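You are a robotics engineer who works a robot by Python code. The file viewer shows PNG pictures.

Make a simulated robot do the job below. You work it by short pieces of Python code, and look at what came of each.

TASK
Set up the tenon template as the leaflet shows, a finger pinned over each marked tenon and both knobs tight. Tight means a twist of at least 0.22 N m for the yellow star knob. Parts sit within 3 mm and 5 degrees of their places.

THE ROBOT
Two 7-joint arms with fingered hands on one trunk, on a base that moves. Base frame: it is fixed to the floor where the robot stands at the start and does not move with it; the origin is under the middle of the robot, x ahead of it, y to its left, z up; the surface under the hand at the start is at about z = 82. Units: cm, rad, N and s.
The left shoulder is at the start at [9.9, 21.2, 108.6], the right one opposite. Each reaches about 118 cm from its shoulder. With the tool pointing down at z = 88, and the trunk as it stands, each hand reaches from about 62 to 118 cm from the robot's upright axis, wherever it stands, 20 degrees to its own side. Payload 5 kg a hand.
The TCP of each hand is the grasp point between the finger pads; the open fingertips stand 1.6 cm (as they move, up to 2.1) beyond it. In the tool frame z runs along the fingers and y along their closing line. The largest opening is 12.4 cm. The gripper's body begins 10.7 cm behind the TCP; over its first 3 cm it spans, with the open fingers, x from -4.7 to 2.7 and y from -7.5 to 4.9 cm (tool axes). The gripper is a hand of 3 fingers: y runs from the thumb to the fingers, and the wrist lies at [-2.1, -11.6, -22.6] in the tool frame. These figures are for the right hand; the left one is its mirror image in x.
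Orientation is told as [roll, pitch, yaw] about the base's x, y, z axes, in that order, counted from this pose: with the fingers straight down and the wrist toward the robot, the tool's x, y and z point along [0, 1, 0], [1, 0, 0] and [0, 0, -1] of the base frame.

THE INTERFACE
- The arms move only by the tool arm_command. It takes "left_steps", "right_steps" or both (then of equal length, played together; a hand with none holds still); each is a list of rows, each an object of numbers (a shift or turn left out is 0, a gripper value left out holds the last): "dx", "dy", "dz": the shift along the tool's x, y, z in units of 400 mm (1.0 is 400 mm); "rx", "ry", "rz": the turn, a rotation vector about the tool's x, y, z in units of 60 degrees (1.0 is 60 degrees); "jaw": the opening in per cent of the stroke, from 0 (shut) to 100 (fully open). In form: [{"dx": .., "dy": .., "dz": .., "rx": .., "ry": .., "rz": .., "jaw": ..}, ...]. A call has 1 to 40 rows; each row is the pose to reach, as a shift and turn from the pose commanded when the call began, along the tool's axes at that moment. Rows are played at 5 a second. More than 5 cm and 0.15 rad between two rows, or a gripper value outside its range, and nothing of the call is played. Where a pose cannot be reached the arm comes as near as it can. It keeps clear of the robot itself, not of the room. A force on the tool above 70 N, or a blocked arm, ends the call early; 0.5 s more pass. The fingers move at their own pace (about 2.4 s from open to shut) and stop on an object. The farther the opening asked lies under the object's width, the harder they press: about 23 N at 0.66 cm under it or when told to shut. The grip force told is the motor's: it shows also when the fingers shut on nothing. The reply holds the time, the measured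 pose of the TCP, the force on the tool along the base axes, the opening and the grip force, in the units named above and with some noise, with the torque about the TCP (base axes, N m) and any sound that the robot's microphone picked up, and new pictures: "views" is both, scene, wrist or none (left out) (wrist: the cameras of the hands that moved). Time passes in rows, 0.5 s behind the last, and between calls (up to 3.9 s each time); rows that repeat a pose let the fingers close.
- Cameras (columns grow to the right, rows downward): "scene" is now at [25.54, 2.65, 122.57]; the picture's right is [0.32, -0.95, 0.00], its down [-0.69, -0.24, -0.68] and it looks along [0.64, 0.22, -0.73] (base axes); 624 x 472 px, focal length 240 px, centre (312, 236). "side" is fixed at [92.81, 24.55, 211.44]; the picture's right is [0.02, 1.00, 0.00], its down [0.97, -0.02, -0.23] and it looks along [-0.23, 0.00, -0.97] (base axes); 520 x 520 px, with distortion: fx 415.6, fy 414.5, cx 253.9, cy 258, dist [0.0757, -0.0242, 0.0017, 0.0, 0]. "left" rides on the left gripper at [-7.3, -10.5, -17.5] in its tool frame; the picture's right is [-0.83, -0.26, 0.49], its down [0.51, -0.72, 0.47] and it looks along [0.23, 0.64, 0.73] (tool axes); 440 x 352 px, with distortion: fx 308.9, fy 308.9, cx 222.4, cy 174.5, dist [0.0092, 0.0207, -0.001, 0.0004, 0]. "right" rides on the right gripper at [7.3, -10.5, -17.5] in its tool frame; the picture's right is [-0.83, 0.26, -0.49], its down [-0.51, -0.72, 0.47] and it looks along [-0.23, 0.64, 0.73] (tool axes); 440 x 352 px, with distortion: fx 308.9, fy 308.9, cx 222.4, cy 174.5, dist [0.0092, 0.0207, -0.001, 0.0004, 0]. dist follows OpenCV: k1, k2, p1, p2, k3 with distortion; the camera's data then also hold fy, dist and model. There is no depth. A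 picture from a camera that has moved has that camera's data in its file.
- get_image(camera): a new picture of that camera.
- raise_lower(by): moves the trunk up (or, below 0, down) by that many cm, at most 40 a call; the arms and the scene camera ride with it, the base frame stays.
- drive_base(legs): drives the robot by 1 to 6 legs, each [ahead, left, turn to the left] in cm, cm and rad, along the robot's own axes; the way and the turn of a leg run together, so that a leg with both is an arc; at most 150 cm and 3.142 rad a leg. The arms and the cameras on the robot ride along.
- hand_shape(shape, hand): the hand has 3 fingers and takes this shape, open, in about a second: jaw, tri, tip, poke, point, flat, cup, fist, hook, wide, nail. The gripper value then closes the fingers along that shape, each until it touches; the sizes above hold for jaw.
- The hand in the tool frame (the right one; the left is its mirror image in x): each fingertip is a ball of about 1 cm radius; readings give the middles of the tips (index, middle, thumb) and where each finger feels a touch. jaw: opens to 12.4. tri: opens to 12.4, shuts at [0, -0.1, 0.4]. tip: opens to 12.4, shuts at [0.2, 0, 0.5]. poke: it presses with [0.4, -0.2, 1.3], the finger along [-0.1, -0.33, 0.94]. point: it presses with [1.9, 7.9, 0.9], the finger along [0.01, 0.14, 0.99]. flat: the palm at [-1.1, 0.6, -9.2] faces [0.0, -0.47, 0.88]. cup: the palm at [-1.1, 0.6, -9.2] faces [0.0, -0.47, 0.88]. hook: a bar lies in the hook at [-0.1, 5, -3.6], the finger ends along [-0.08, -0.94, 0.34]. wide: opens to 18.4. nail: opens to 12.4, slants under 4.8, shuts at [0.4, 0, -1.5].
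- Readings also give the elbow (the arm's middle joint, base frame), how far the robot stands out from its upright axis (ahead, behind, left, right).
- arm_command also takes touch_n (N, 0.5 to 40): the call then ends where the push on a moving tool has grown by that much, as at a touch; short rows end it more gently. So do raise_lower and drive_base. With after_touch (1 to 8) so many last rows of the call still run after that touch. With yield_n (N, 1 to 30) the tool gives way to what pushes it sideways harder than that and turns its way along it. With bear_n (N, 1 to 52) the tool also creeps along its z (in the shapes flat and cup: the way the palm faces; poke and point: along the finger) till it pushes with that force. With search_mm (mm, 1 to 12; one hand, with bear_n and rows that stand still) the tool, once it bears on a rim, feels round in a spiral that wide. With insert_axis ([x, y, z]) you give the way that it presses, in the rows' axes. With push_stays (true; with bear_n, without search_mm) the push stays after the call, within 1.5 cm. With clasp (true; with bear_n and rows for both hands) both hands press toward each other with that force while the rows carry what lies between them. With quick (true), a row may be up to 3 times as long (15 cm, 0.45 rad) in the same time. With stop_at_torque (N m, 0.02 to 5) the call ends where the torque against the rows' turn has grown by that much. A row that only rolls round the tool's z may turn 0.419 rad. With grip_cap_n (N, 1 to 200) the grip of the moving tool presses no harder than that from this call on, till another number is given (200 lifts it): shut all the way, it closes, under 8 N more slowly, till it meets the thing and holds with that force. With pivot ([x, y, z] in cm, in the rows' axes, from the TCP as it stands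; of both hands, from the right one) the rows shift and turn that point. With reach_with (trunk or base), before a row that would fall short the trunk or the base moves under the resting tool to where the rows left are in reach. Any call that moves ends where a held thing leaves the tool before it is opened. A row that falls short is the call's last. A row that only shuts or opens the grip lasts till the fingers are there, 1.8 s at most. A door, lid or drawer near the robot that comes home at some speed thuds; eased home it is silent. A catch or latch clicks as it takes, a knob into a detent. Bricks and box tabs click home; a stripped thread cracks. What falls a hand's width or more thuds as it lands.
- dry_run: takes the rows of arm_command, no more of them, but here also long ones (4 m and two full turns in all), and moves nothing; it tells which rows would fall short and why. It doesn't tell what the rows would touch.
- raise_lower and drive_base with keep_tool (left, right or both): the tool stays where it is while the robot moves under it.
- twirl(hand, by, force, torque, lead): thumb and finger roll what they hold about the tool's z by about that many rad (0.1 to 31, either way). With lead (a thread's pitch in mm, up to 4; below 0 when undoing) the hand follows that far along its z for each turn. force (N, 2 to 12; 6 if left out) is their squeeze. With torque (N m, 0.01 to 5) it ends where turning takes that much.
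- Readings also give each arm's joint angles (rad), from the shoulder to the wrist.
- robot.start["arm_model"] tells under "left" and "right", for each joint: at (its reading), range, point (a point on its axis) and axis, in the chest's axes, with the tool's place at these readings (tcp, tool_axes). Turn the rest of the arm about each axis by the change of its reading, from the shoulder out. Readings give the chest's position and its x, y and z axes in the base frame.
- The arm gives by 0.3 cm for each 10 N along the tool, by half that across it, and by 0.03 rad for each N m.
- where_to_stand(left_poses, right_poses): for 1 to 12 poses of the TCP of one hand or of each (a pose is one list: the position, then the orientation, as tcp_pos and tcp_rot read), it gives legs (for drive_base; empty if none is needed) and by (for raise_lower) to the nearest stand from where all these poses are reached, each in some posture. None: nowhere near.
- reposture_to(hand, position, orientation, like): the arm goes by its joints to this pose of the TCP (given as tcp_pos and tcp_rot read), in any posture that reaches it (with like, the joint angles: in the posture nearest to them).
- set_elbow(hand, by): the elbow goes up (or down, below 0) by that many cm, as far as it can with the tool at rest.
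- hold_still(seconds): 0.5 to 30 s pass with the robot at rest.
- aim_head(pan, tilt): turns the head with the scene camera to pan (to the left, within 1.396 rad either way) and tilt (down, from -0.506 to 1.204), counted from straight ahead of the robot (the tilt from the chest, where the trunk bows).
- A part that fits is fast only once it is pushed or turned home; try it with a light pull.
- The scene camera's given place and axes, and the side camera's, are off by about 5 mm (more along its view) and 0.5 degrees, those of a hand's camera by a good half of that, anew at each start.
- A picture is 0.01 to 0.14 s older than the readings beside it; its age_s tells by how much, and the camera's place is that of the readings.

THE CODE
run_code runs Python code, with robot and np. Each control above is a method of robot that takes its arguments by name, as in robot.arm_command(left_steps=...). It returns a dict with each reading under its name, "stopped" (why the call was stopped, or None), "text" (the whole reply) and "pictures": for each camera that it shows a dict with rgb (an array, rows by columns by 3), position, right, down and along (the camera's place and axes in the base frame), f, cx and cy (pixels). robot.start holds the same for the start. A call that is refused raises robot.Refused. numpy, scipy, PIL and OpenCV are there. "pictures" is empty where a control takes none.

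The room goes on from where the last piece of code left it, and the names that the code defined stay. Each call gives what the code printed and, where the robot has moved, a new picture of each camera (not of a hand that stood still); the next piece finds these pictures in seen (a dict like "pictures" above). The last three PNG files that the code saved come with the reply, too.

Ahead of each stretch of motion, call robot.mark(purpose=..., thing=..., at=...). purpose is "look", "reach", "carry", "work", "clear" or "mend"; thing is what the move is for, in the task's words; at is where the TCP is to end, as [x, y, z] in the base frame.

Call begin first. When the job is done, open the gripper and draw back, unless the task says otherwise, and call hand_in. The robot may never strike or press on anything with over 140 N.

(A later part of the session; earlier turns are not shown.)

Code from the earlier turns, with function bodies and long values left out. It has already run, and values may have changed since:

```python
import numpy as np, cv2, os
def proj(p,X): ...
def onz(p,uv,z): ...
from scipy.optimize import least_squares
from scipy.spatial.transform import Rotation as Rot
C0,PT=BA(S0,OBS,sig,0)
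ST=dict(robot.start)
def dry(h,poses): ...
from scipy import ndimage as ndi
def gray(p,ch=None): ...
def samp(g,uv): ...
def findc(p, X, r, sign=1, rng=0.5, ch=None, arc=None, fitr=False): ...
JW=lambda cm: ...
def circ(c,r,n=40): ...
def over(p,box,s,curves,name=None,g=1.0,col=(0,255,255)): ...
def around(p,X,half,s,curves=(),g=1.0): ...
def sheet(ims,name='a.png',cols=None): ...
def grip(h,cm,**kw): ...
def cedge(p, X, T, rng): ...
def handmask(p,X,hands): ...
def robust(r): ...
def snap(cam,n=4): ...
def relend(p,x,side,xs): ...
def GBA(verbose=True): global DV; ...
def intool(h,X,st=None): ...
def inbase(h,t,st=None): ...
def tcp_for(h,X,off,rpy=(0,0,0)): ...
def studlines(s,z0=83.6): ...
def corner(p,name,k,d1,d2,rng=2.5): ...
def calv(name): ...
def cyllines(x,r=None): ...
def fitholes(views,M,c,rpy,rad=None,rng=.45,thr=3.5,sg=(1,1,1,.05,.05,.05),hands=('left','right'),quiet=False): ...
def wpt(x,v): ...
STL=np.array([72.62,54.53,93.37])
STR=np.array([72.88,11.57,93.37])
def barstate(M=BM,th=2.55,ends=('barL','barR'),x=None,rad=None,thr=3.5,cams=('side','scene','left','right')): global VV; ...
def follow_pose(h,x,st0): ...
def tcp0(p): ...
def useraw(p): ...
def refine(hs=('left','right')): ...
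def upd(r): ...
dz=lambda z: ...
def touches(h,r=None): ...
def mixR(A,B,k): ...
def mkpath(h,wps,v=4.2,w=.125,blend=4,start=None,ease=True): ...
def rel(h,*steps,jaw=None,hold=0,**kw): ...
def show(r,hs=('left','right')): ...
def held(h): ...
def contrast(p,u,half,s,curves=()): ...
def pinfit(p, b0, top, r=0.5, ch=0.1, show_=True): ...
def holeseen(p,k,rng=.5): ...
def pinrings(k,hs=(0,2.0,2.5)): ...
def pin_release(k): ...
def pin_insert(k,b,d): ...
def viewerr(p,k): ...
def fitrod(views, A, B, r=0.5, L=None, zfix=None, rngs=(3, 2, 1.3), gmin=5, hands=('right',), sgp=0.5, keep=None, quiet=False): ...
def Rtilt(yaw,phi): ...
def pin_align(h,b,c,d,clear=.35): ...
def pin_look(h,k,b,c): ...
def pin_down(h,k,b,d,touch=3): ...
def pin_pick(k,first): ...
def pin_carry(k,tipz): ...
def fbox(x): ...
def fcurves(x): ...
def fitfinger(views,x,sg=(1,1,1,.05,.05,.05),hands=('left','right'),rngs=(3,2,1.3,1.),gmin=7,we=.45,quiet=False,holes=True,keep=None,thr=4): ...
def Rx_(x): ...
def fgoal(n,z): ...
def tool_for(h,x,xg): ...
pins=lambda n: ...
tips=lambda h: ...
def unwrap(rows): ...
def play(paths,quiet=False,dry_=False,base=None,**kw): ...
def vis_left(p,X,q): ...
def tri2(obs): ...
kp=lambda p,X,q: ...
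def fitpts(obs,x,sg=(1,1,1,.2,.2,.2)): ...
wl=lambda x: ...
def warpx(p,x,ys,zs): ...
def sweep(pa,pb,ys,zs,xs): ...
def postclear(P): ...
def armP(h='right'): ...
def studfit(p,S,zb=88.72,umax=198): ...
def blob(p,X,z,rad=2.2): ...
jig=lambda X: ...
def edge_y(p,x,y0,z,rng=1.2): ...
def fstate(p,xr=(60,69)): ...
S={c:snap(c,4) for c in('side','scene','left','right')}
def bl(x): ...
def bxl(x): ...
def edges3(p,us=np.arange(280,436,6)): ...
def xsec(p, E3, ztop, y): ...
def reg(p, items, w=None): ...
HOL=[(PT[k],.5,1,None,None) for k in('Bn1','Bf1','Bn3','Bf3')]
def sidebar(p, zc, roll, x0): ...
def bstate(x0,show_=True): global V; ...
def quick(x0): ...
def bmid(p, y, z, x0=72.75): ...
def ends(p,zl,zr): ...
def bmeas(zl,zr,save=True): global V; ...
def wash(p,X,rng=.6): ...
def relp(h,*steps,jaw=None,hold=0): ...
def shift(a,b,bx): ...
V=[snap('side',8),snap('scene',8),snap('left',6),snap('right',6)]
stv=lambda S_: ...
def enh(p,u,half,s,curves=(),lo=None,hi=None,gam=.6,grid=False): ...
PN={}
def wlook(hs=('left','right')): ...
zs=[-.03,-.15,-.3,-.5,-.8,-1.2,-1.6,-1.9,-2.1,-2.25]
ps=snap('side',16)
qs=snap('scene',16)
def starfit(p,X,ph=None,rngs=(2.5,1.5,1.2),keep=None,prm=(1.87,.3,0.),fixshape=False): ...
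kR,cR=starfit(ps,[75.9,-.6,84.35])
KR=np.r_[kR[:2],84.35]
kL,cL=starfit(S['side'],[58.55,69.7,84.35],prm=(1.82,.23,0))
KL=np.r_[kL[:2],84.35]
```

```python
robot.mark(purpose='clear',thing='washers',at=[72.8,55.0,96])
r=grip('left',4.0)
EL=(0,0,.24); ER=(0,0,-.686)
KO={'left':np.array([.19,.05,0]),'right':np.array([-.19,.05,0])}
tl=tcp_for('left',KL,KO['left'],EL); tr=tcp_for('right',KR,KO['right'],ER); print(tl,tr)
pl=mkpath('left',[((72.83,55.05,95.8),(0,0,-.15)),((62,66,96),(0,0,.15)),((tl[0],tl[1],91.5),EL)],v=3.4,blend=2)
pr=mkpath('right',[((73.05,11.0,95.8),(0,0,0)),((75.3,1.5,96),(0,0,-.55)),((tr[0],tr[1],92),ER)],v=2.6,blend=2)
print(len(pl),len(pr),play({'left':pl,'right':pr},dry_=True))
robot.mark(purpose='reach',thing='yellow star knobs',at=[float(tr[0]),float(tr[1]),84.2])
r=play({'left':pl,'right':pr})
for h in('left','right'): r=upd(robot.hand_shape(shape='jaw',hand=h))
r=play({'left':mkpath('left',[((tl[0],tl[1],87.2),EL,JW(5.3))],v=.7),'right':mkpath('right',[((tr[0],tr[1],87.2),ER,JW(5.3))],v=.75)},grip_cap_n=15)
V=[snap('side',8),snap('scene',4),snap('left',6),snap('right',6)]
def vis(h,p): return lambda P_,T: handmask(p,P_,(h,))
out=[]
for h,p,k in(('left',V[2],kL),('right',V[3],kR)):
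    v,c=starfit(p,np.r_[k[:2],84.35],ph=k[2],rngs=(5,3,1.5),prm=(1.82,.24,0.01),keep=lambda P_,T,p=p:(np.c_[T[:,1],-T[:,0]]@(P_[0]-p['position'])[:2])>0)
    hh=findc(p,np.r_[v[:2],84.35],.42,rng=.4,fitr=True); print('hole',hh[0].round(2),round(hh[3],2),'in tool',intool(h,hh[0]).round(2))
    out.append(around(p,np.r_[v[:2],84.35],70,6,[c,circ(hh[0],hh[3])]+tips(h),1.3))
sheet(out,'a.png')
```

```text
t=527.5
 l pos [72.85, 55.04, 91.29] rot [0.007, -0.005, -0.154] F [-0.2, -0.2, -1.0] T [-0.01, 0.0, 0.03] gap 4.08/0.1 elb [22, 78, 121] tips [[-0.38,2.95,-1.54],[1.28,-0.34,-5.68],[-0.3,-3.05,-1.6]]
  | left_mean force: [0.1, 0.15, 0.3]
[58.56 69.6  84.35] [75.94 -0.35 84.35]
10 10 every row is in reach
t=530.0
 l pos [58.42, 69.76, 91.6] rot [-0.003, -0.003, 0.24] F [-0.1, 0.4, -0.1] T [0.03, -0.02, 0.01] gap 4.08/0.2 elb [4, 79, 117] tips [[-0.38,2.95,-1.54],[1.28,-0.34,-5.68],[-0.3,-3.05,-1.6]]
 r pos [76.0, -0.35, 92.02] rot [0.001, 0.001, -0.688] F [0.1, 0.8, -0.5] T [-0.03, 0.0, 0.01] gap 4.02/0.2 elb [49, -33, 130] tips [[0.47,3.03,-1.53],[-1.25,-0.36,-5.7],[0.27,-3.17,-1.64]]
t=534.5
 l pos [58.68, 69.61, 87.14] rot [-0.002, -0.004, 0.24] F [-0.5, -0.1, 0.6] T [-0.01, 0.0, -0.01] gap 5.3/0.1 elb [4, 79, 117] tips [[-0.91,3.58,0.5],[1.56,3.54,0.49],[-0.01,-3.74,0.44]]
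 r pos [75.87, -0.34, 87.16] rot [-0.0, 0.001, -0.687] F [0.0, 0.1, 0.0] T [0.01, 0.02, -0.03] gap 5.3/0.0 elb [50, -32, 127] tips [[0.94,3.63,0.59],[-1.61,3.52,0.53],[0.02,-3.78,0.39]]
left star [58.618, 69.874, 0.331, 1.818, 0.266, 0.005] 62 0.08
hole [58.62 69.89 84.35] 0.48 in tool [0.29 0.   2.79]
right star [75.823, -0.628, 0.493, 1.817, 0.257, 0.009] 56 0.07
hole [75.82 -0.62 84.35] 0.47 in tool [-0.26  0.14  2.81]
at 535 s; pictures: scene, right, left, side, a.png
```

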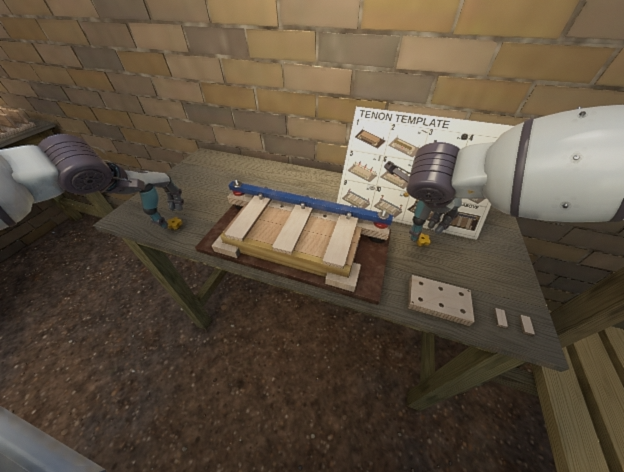

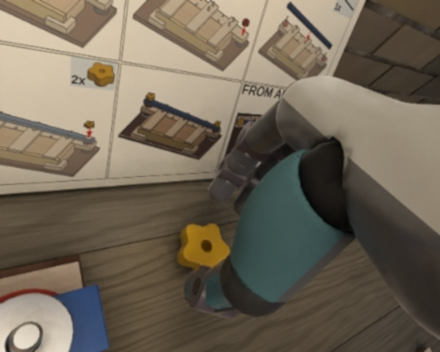

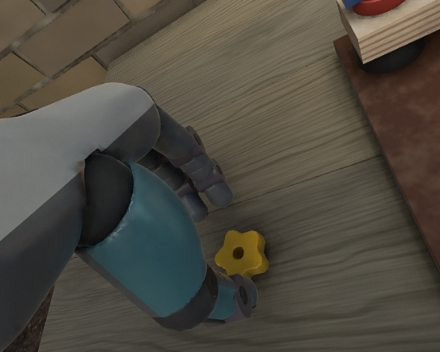

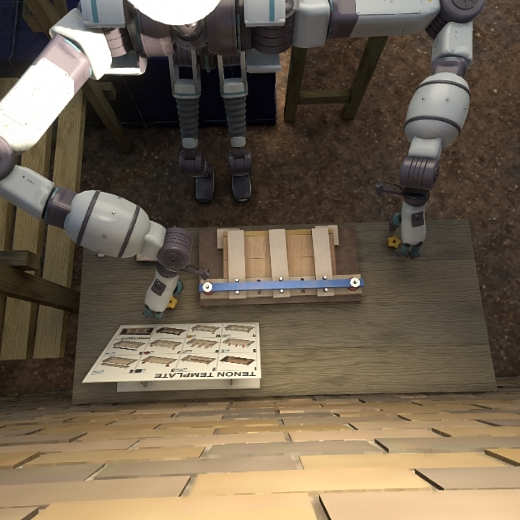

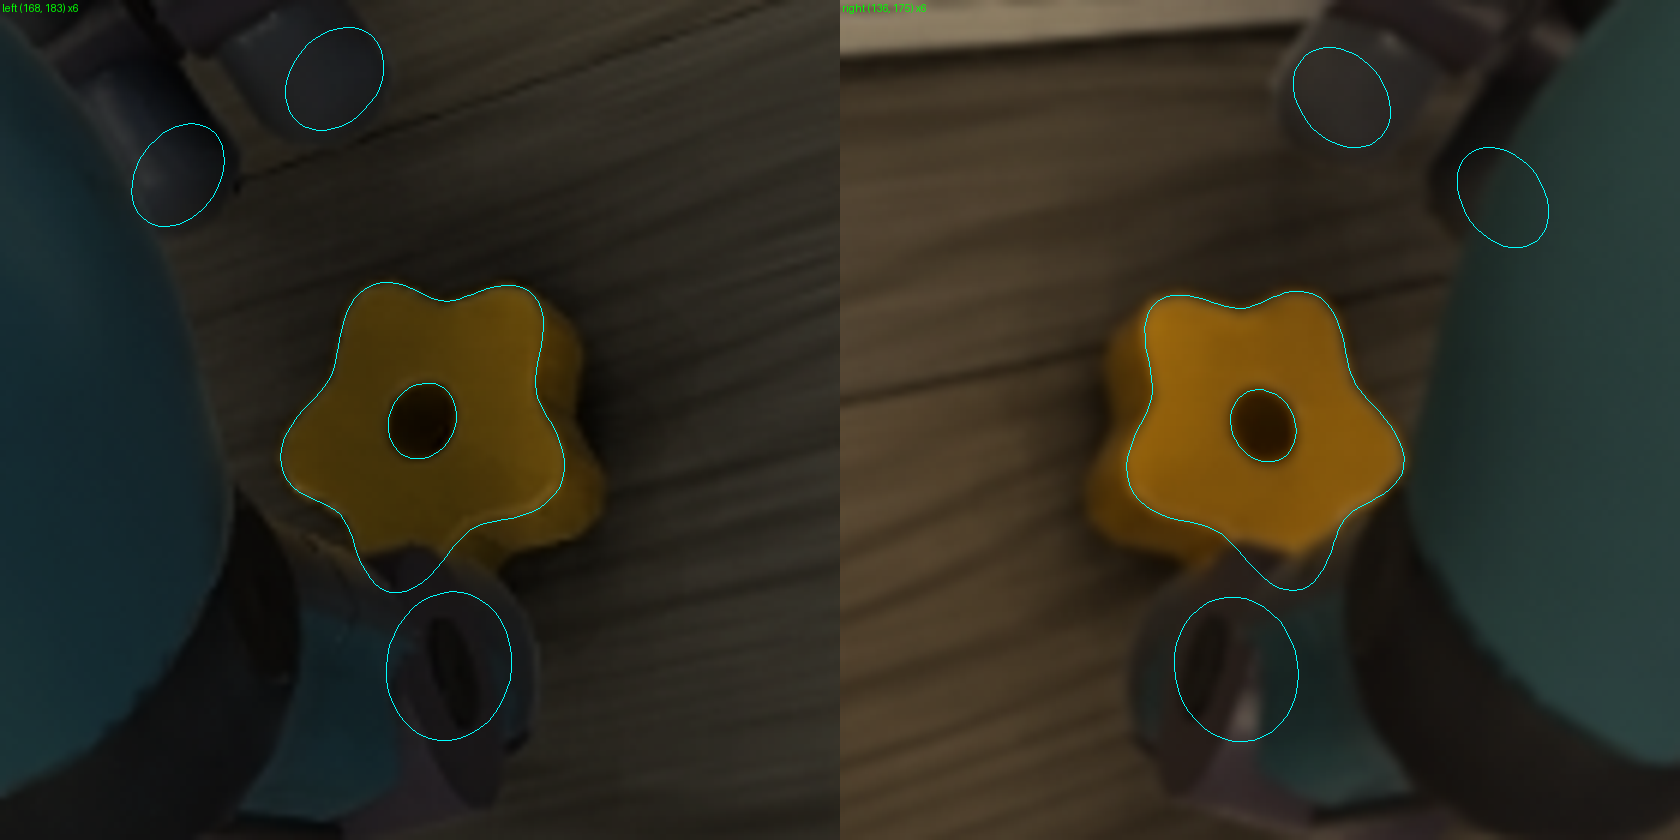

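```python
zs=[-.5,-1.4,-2.3,-2.85,-3.05]
r=play({'left':relp('left',*[[-.03,0,z] for z in zs]),'right':relp('right',*[[0,0,z] for z in zs])},quiet=True)
print(ST['left_tcp_pos'],ST['right_tcp_pos'],touches('left'),touches('right'))
r=play({'left':relp('left',[0,0,0],jaw=0,hold=1),'right':relp('right',[0,0,0],jaw=0,hold=1)})
V=[snap('side',4),snap('scene',4),snap('left',8),snap('right',8)]
def knob_in(h,p,ztool,ph):
    c=inbase(h,[KO[h][0],0,ztool])
    v,cv=starfit(p,c,ph=ph,rngs=(5,3,1.5),prm=(1.818,.262,0.007),fixshape=True,keep=lambda P_,T:((np.c_[T[:,1],-T[:,0]]@(P_[0]-p['position'])[:2])>0)&handmask(p,P_,(h,)))
    hh=findc(p,np.r_[v[:2],c[2]],.47,rng=.4); print(h,'hole in tool',intool(h,hh[0]).round(3),'star',intool(h,np.r_[v[:2],c[2]]).round(3),'px',hh[1].round(1),'phase-yaw %.3f'%(v[2]-ST[h+'_tcp_rot'][2]))
    return v,cv,hh
out=[]
for h,p,k in(('left',V[2],kL),('right',V[3],kR)):
    v,c,hh=knob_in(h,p,ST[h+'_tcp_pos'][2]-.15-84.35,k[2]); out.append(around(p,hh[0],70,6,[c,circ(hh[0],.47)]+tips(h),1.4))
sheet(out,'a.png')
```

```text
[58.585, 69.759, 84.143] [75.856, -0.273, 84.222] [None, None, None] [None, None, None]
t=537.9
 l pos [58.6, 69.75, 84.17] rot [-0.004, -0.002, 0.24] F [0.0, 0.1, -0.5] T [0.01, 0.03, 0.0] gap 2.7/12.0 elb [5, 79, 117] tips [[-0.92,2.13,0.47],[1.68,2.11,0.42],[0.01,-2.53,0.32]]
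 r pos [75.87, -0.25, 84.18] rot [0.0, -0.0, -0.686] F [0.2, -0.7, 0.0] T [-0.04, 0.0, 0.03] gap 2.69/15.0 elb [51, -32, 126] tips [[0.92,2.11,0.51],[-1.56,2.34,0.45],[0.04,-2.29,0.39]]
  | left_mean force: [0.04, -0.01, 0.11] | left_touch: [[-0.39, 1.68, 0.41], [0.88, 1.66, 0.35], [0.08, -1.65, 0.31]] | right_mean force: [0.13, -0.07, 0.23] | right_touch: [[0.55, 1.55, 0.45], [-0.8, 1.85, 0.34], [-0.01, -1.58, 0.3]]
left star [58.612, 70.075, 0.353, 1.818, 0.262, 0.007] 13 0.07
left hole in tool [ 0.34  0.13 -0.33] star [ 0.31  0.09 -0.33] px [215.4 238.2] phase-yaw 0.113
right star [75.805, -0.442, 0.48, 1.818, 0.262, 0.007] 15 0.08
right hole in tool [-0.21  0.14 -0.32] star [-0.19  0.07 -0.32] px [226.2 231. ] phase-yaw 1.167
at 538 s; pictures: scene, right, left, side, a.png
```

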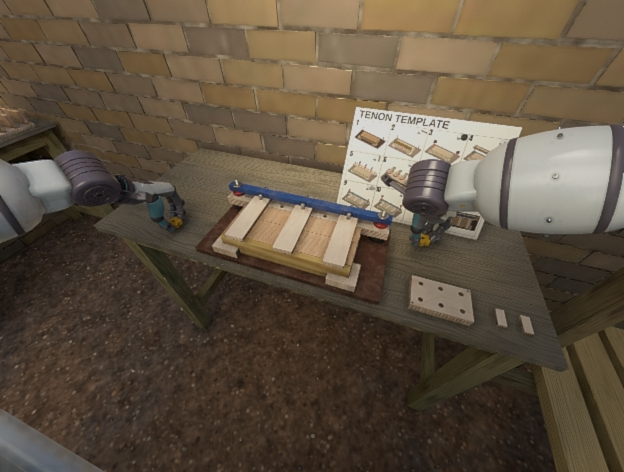

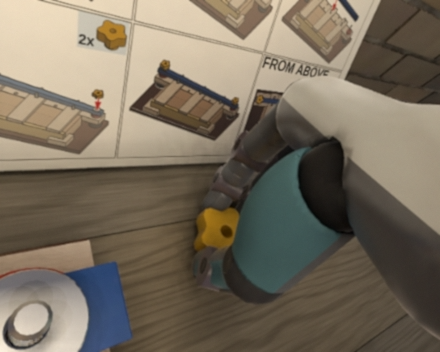

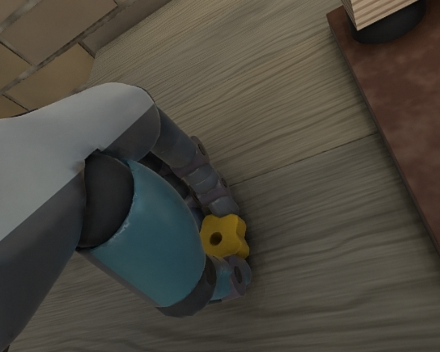

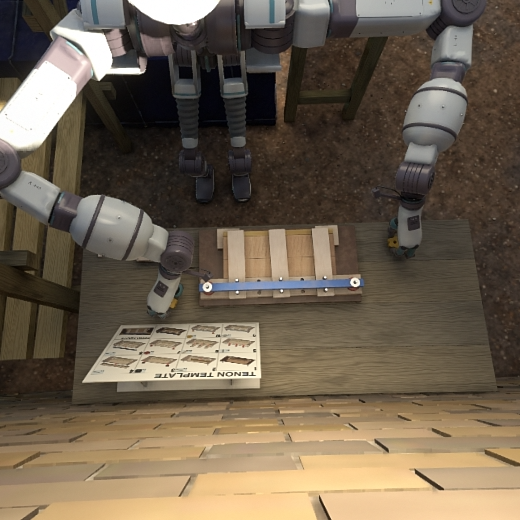

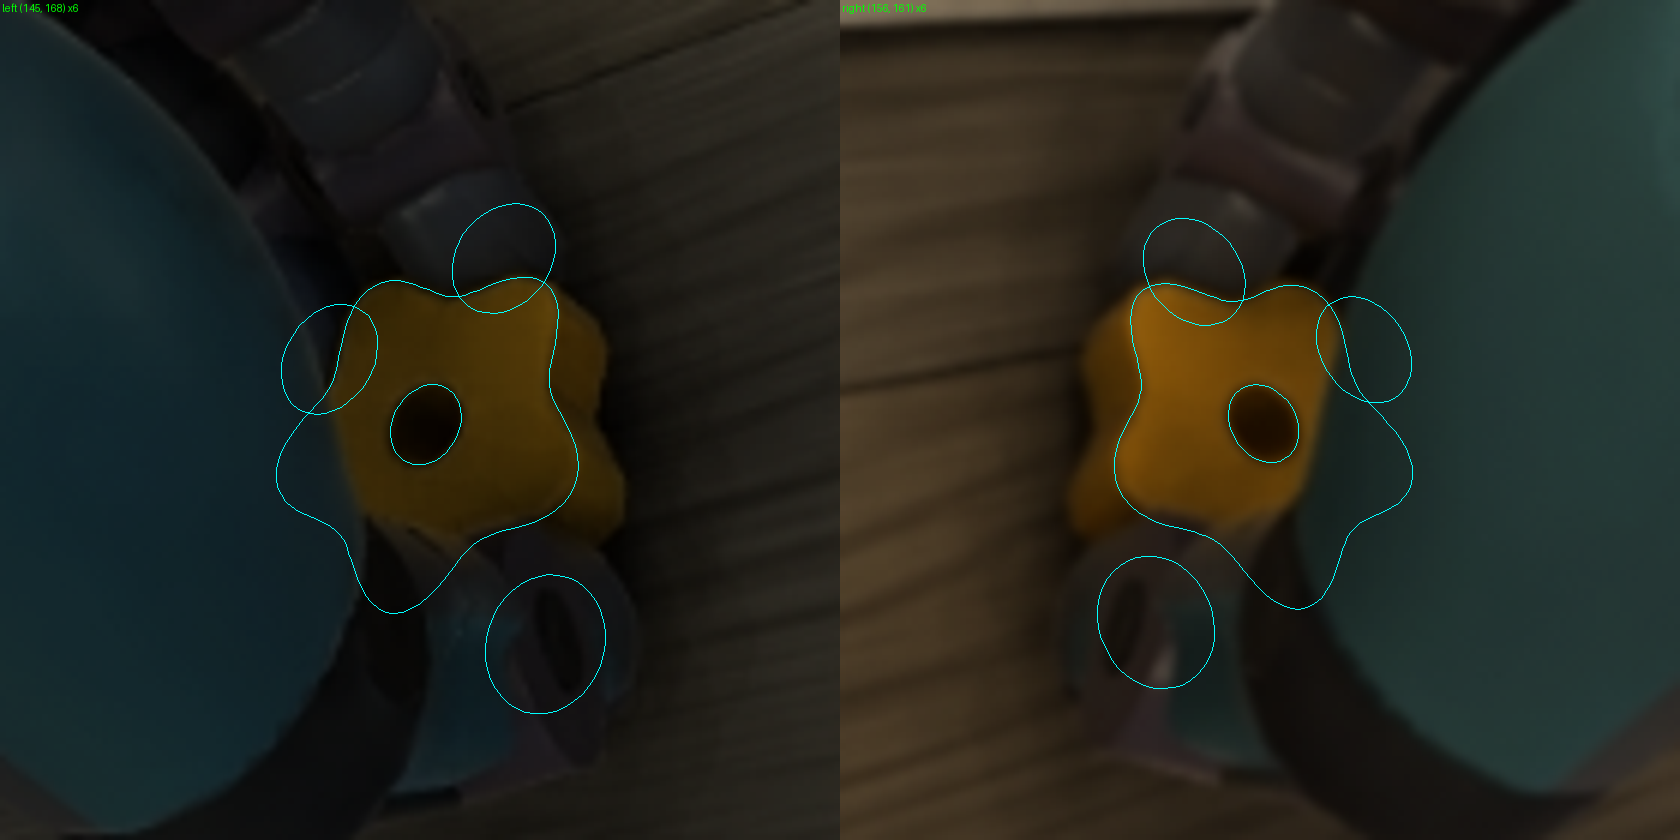

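```python
KT={'left':np.array([.29,.06,-.42]),'right':np.array([-.16,.05,-.42])}
EL=(0,0,1.2); ER=(0,0,.95)
tl=tcp_for('left',STL+[0,0,.9],KT['left']+[0,0,2.5],EL); tr=tcp_for('right',STR+[0,0,.9],KT['right']+[0,0,2.5],ER); print(tl,tr)
pl=mkpath('left',[((58.8,69.4,93),(0,0,.35)),((66,60,99),(0,0,.95)),((tl[0],tl[1],98.2),EL),(tl,EL)],v=3.0,blend=3)
pr=mkpath('right',[((75.4,0,94),(0,0,-.55)),((73.6,7,99),(0,0,.55)),((tr[0],tr[1],98.2),ER),(tr,ER)],v=3.2,blend=3)
print(len(pl),len(pr),play({'left':pl,'right':pr},dry_=True))
robot.mark(purpose='carry',thing='yellow star knobs',at=list(map(float,tr)))
r=play({'left':pl+[pl[-1]],'right':pr})
print(postclear(armP()))
def klook(hs=('left','right')):
    global V
    V=[snap('side',8),snap('scene',10),snap('left',10),snap('right',10)]; ims=[]
    for h in hs:
        p=V[2+(h=='right')]; S_=STL if h=='left' else STR
        c=inbase(h,KT[h]); hh=findc(p,c,.47,rng=.4); print(h,'knob top',hh[0].round(2),'tool',intool(h,hh[0]).round(2),'px',hh[1].round(1),'stud-knob',(S_-hh[0]).round(2))
        W=np.r_[S_[:2],91.92]; cv=[circ(hh[0],.47),circ(W,1.4),circ(S_,.4),circ(W,.4)]
        ims+=[enh(p,proj(p,(c+W)/2)[0],42,7,cv,gam=.8),enh(V[1],proj(V[1],S_)[0],21,14,cv,gam=.8),enh(V[0],proj(V[0],S_)[0],14,21,cv,gam=.8)]
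    sheet(ims,'a.png',3)
klook()
```

```text
[72.87 54.37 96.35] [72.72 11.62 96.35]
13 18 every row is in reach
t=542.0
 l pos [73.01, 54.18, 96.24] rot [0.008, -0.002, 1.201] F [-0.8, 0.3, -1.3] T [0.01, 0.0, 0.01] gap 2.41/15.5 elb [33, 72, 124] tips [[-0.92,2.13,0.47],[1.54,2.04,0.42],[0.05,-2.46,0.29]]
 r pos [72.69, 11.47, 96.31] rot [0.0, -0.002, 0.952] F [-0.1, 0.4, 0.1] T [-0.05, 0.0, 0.01] gap 2.64/14.9 elb [47, -37, 130] tips [[0.92,2.11,0.51],[-1.58,2.22,0.43],[0.11,-2.32,0.23]]
  | left_touch: [[-0.49, 1.62, 0.53], [0.94, 1.55, 0.38], [-0.04, -1.6, 0.43]] | right_touch: [[0.64, 1.51, 0.54], [-0.9, 1.92, 0.37], [0.07, -1.64, 0.28]]
13.6935372333872
left knob top [72.79 54.4  96.67] tool [ 0.28  0.12 -0.42] px [215.4 237.5] stud-knob [-0.17  0.13 -3.3 ]
right knob top [72.77 11.46 96.73] tool [-0.07  0.04 -0.42] px [224.9 230.9] stud-knob [ 0.11  0.11 -3.36]
at 542 s; pictures: scene, right, left, side, a.png
```

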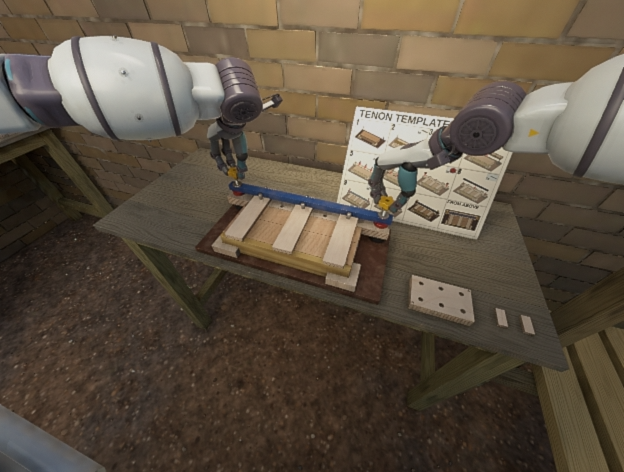

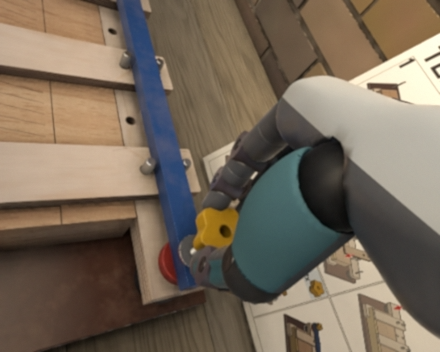

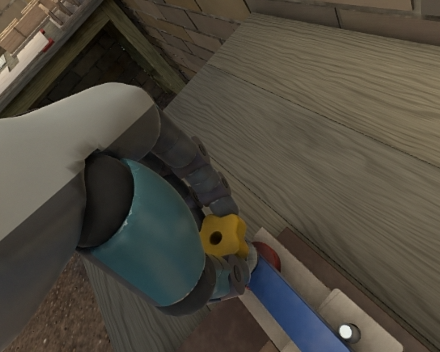

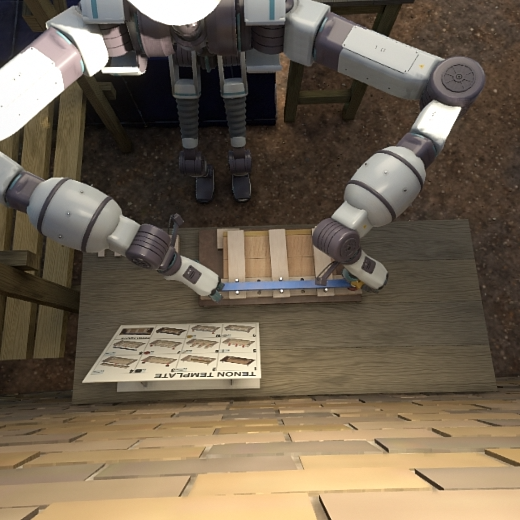

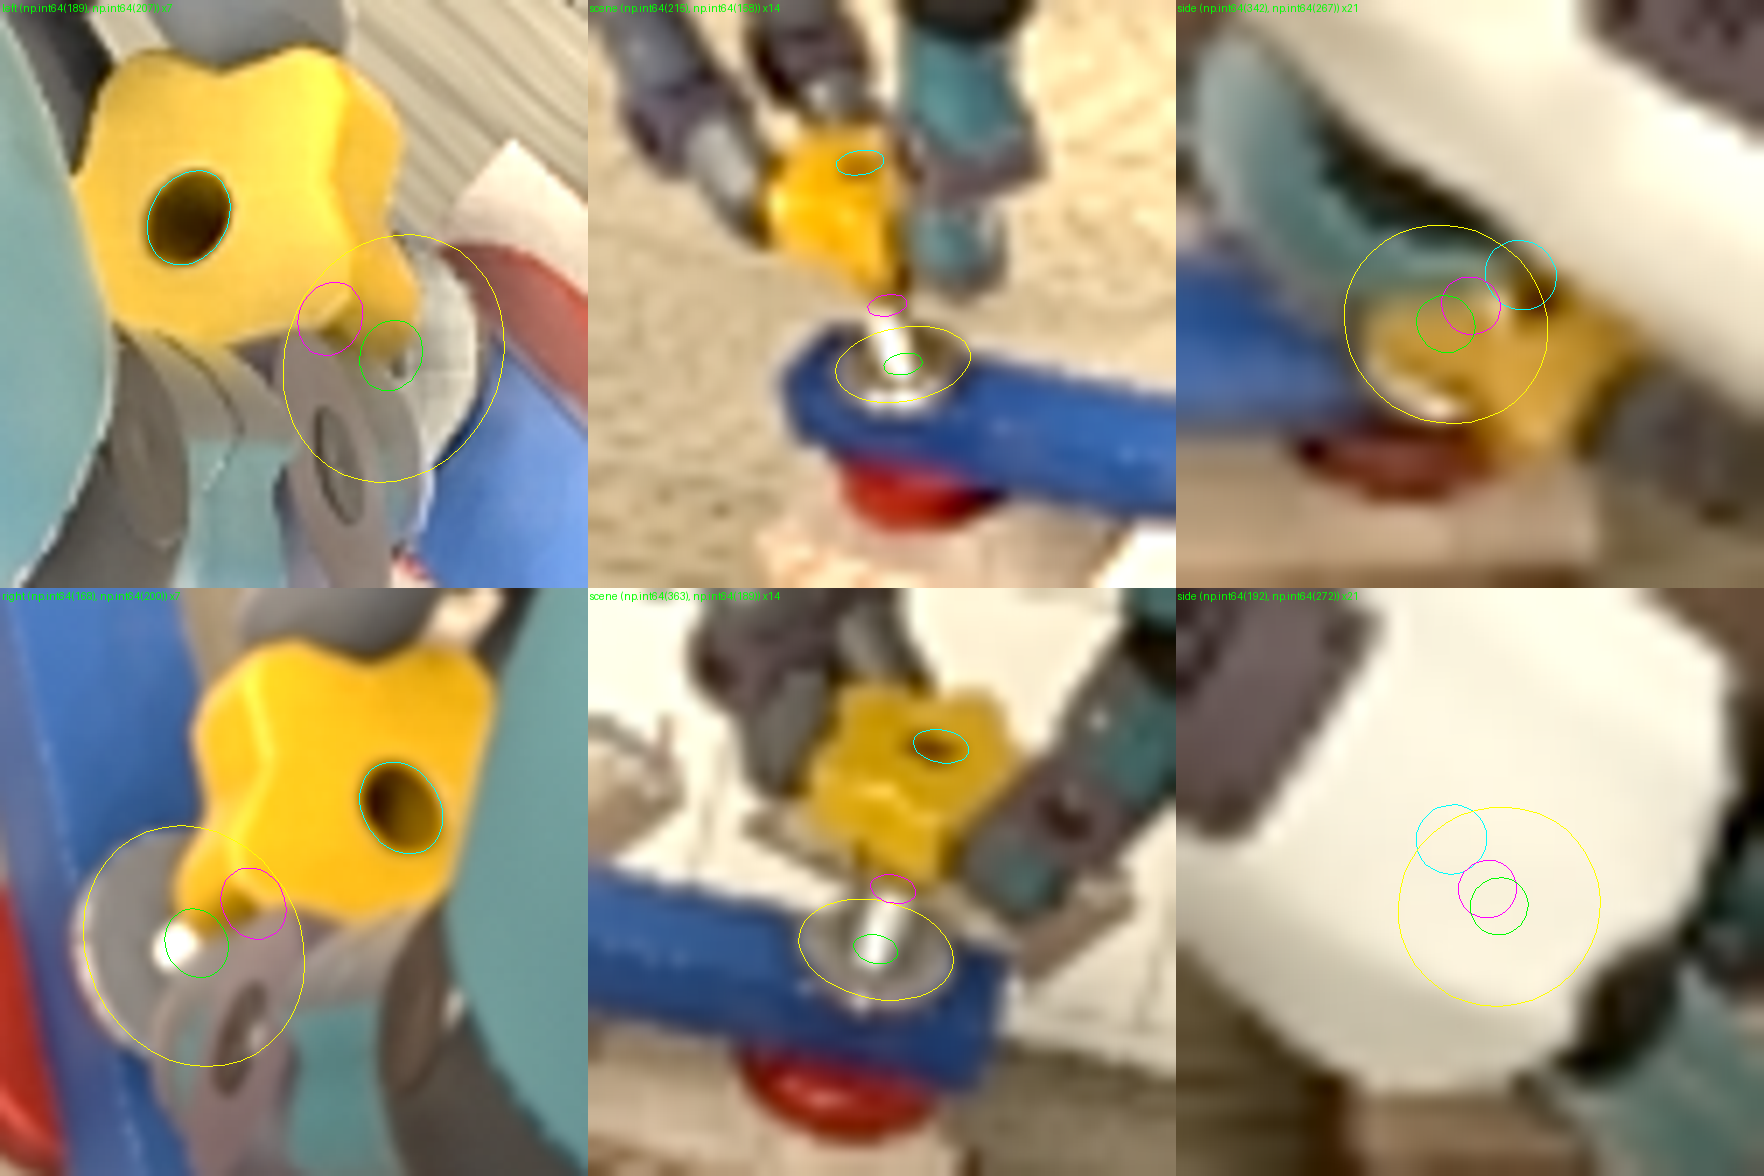

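```python
from matplotlib.path import Path as MP
```

```text
Traceback (most recent call last):
  File "code229", line 1, in <module>
    from matplotlib.path import Path as MP
ModuleNotFoundError: No module named 'matplotlib'
at 542 s; pictures: none, as the robot has not moved
```

```python
def arcpts(c,r_,n=40,a=(0,2*np.pi)):
    th=np.linspace(a[0],a[1],n,endpoint=False); return np.array(c)+np.c_[np.cos(th),np.sin(th),0*th]*r_,np.c_[-np.sin(th),np.cos(th),0*th]
def barx(y): return 72.88+(72.62-72.88)*(y-11.57)/42.96
def feats(p,S_):
    o=p['position']; X=[];T=[];Wt=[]
    def add(a,b,w): X.append(a);T.append(b);Wt.append(np.full(len(a),w))
    ys=np.arange(9.6,56.6,.8); ys=ys[(abs(ys-11.57)>1.8)&(abs(ys-54.53)>1.8)&(abs(ys-20.15)>1.3)&(abs(ys-33.15)>1.3)&(abs(ys-46.15)>1.3)]
    t=np.tile([-.006,1,0],(len(ys),1))
    for s in(-1,1):
        add(np.c_[barx(ys)+s*1.145,ys,np.full(len(ys),91.62)],t,.5)
    a,b=arcpts(np.r_[S_[:2],91.92],1.4,48); near=((a-a.mean(0))[:,:2]@(o-S_)[:2])>0; a[near,2]-=.3; add(a,b,1)
    for k in('Bn1','Bf1','Bn3','Bf3'): a,b=arcpts(PT[k],.5,12); add(a,b,.7)
    return np.concatenate(X),np.concatenate(T),np.concatenate(Wt)
def free(p,X):
    # not behind the hand, the knob or the blue bar
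    u=proj(p,X); ok=handmask(p,X,('left','right')); a=p['rgb'].astype(float); H,W=a.shape[:2]
    yel=(a[...,0]>a[...,2]*2.6+10)&(a[...,1]>a[...,2]*1.8+5); yel=ndi.binary_dilation(ndi.binary_opening(yel),iterations=3)
    ui=np.clip(u.round().astype(int),0,[W-1,H-1]); ok&=~yel[ui[:,1],ui[:,0]]
    d=p['position']-X; 
    for z in(90,90.8,91.55):
        Q=X+d*((z-X[:,2])/d[:,2])[:,None]; ok&=~((X[:,2]<89.5)&(abs(Q[:,0]-barx(Q[:,1]))<1.35))
    return ok
def reg2(p,S_,sp=.25,sr=.003,rngs=(5,2.5,1.3),extra=None):
    X,T,Wt=feats(p,S_); M=np.array([p['right'],p['down'],p['along']])
    piv=S_ if p['cam'] in('left','right') else p['position']
    def mk(v):
        q=dict(p); Rr=Rot.from_rotvec(v[3:]); q['position']=piv+Rr.apply(p['position']-piv)+v[:3]; q['right'],q['down'],q['along']=Rr.apply(M); return q
    v=np.zeros(6); ok0=free(p,X)
    if extra: ok0&=extra(proj(p,X))
    for rg in rngs:
        u,nr,g=cedge(mk(v),X,T,rg); ok=ok0&(g>6)
        f=lambda v:((proj(mk(v),X[ok])-u[ok])*nr[ok]).sum(1)
        v=least_squares(lambda v:np.r_[robust(f(v)*Wt[ok]/.4),v[:3]/sp,v[3:]/sr],v).x
    print(p['cam'],'reg',v.round(4).tolist(),ok.sum(),np.median(abs(f(v))).round(2)); q=mk(v); q['used']=X[ok]; return q
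qL=reg2(V[2],STL); qR=reg2(V[3],STR); qS=reg2(V[1],STL,sp=.15,rngs=(1.5,1,1))
sheet([over(qL,(200,170,420,352),4,[a[None] for a in qL['used']],None,1.3),over(qR,(60,0,280,310),3,[a[None] for a in qR['used']],None,1.3)],'a.png')
over(qS,(220,165,400,235),9,[a[None] for a in qS['used']],'b.png',1.3)
```

```text
left reg [0.2858, -0.401, 0.1063, -0.0006, 0.0003, -0.0026] 26 0.29
right reg [0.0343, 0.0321, -0.0663, -0.0003, -0.0019, -0.002] 98 0.35
scene reg [0.0373, 0.0005, -0.0084, -0.0028, -0.0005, 0.0011] 144 0.17
at 542 s; pictures: a.png, b.png
```

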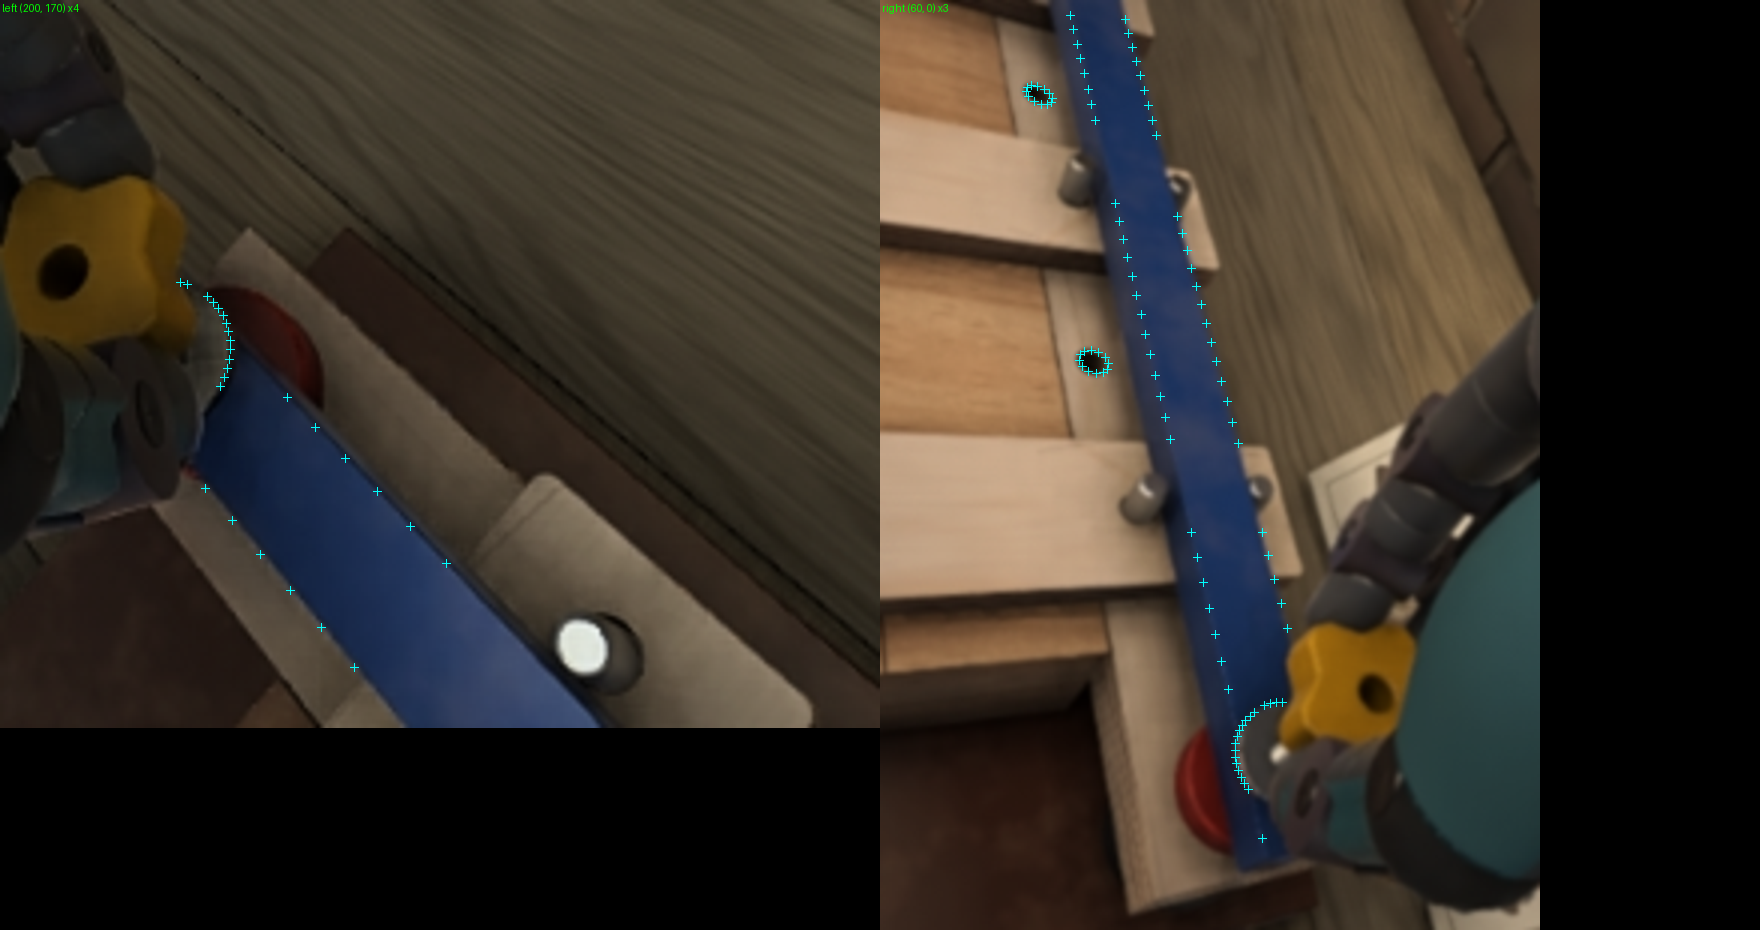

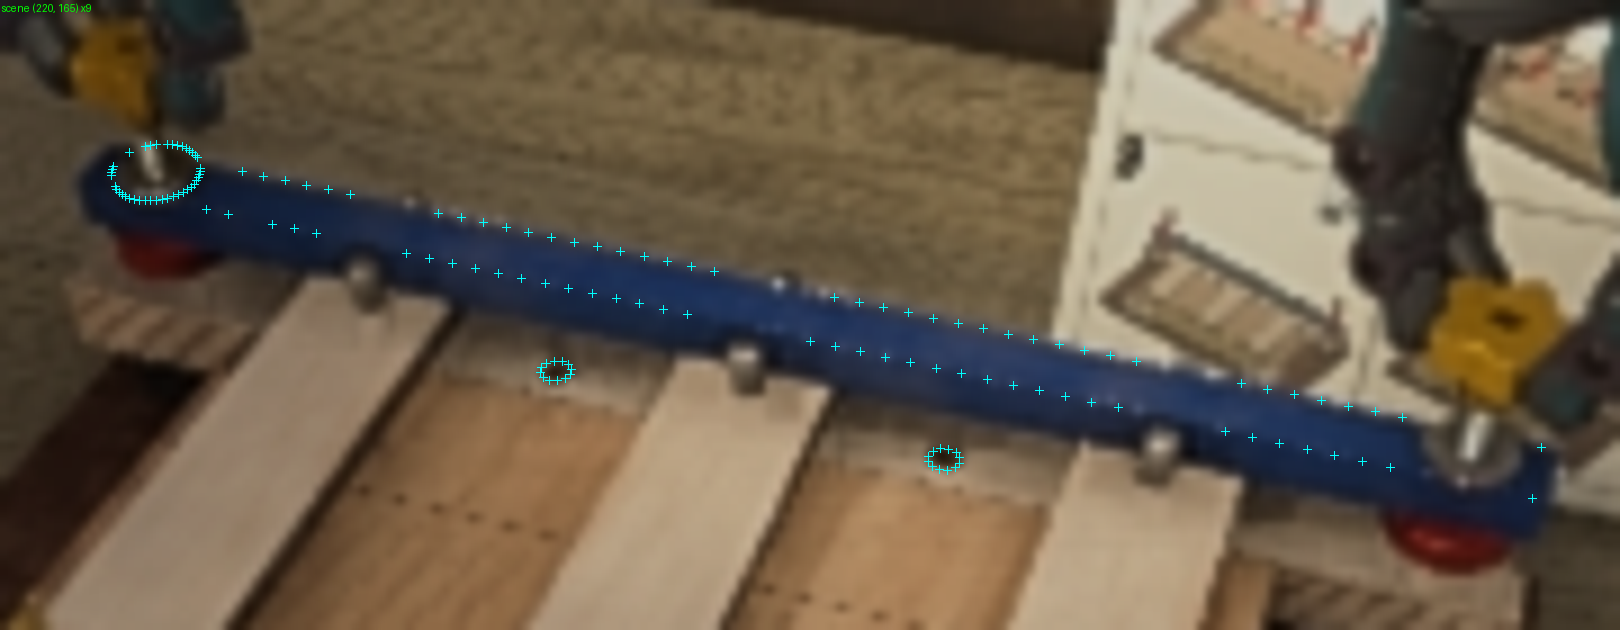

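```python
p=V[2]
pin=findc(p,PN['f4'],.36,sign=-1,rng=.6,fitr=True); print('pin by left cam',pin[0].round(2),pin[3].round(2),'side says',PN['f4'].round(2))
w=findc(p,np.r_[STL[:2],91.92],1.4,sign=-1,rng=.5,arc=(-35,45)); print('washer top rim by left cam',w[0].round(2))
qS2=reg(V[1],HOL+[(np.r_[S_[:2],91.92],1.4,-1,(1,.5,-1),(100,260)) for S_ in(STL,STR)])
for h,q,S_ in(('left',V[2],STL),('right',qR,STR)):
    c=inbase(h,KT[h]); hh=findc(V[2+(h=='right')],c,.47,rng=.4); z=c[2]
    print(h,'hand ray at z',np.round(onz(q,hh[1],z),2),'dxy/dz',((hh[0]-q['position'])[:2]/(hh[0]-q['position'])[2]).round(2))
    for q2 in(qS,qS2):
        s=findc(q2,c,.45,rng=.6,ch=(1,.6,0)); print('   scene ray',s[0].round(2),round(s[2],1),((s[0]-q2['position'])[:2]/(s[0]-q2['position'])[2]).round(2))
c=inbase('left',KT['left']); ph=1.201+.113
v,cv=starfit(V[0],c+[.2,.1,0],ph=ph,rngs=(1.5,1,1),prm=(1.818,.235,.007),fixshape=True,keep=lambda P_,T:(proj(V[0],P_)[:,1]-proj(V[0],c)[0][1])>2.2+.55*(proj(V[0],P_)[:,0]-proj(V[0],c)[0][0]))
sheet([enh(V[0],proj(V[0],c)[0],14,28,[cv,circ(np.r_[v[:2],c[2]],.47),cv-[0,0,1.45]],gam=.8),enh(V[0],proj(V[0],c)[0],14,28,gam=.8),enh(p,proj(p,w[0])[0],28,14,[circ(w[0],1.4),circ(w[0]-[0,0,.3],1.4),circ(w[0],.47)],gam=.7),enh(qS2,proj(qS2,STL+[0,0,1.5])[0],14,28,[circ(STL,.4),circ(np.r_[STL[:2],91.92],1.4),circ(np.r_[v[:2],c[2]],.47),cv],gam=.8)],'a.png',2)
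```

```text
pin by left cam [74.17 46.23 91.35] 0.37 side says [74.41 46.21 91.35]
washer top rim by left cam [72.36 54.69 91.92]
scene 4 [0.0193, -0.0108, 0.0169, -0.0002, -0.001, 0.0002] res before [0.23, 0.23, 0.48, 0.64] after [0.41, 0.19, 0.24, 0.31]
left hand ray at z [72.79 54.4  96.67] dxy/dz [ 0.2  -0.74]
   scene ray [72.37 54.18 96.67] 3.7 [-1.36 -1.11]
   scene ray [72.62 54.39 96.67] 3.7 [-1.36 -1.11]
right hand ray at z [72.75 11.48 96.73] dxy/dz [-0.71 -0.28]
   scene ray [72.71 11.59 96.73] 6.5 [-1.37  0.06]
   scene ray [72.77 11.62 96.73] 6.5 [-1.37  0.06]
side star [73.091, 53.936, 1.677, 1.818, 0.235, 0.007] 54 0.18
at 542 s; pictures: a.png
```

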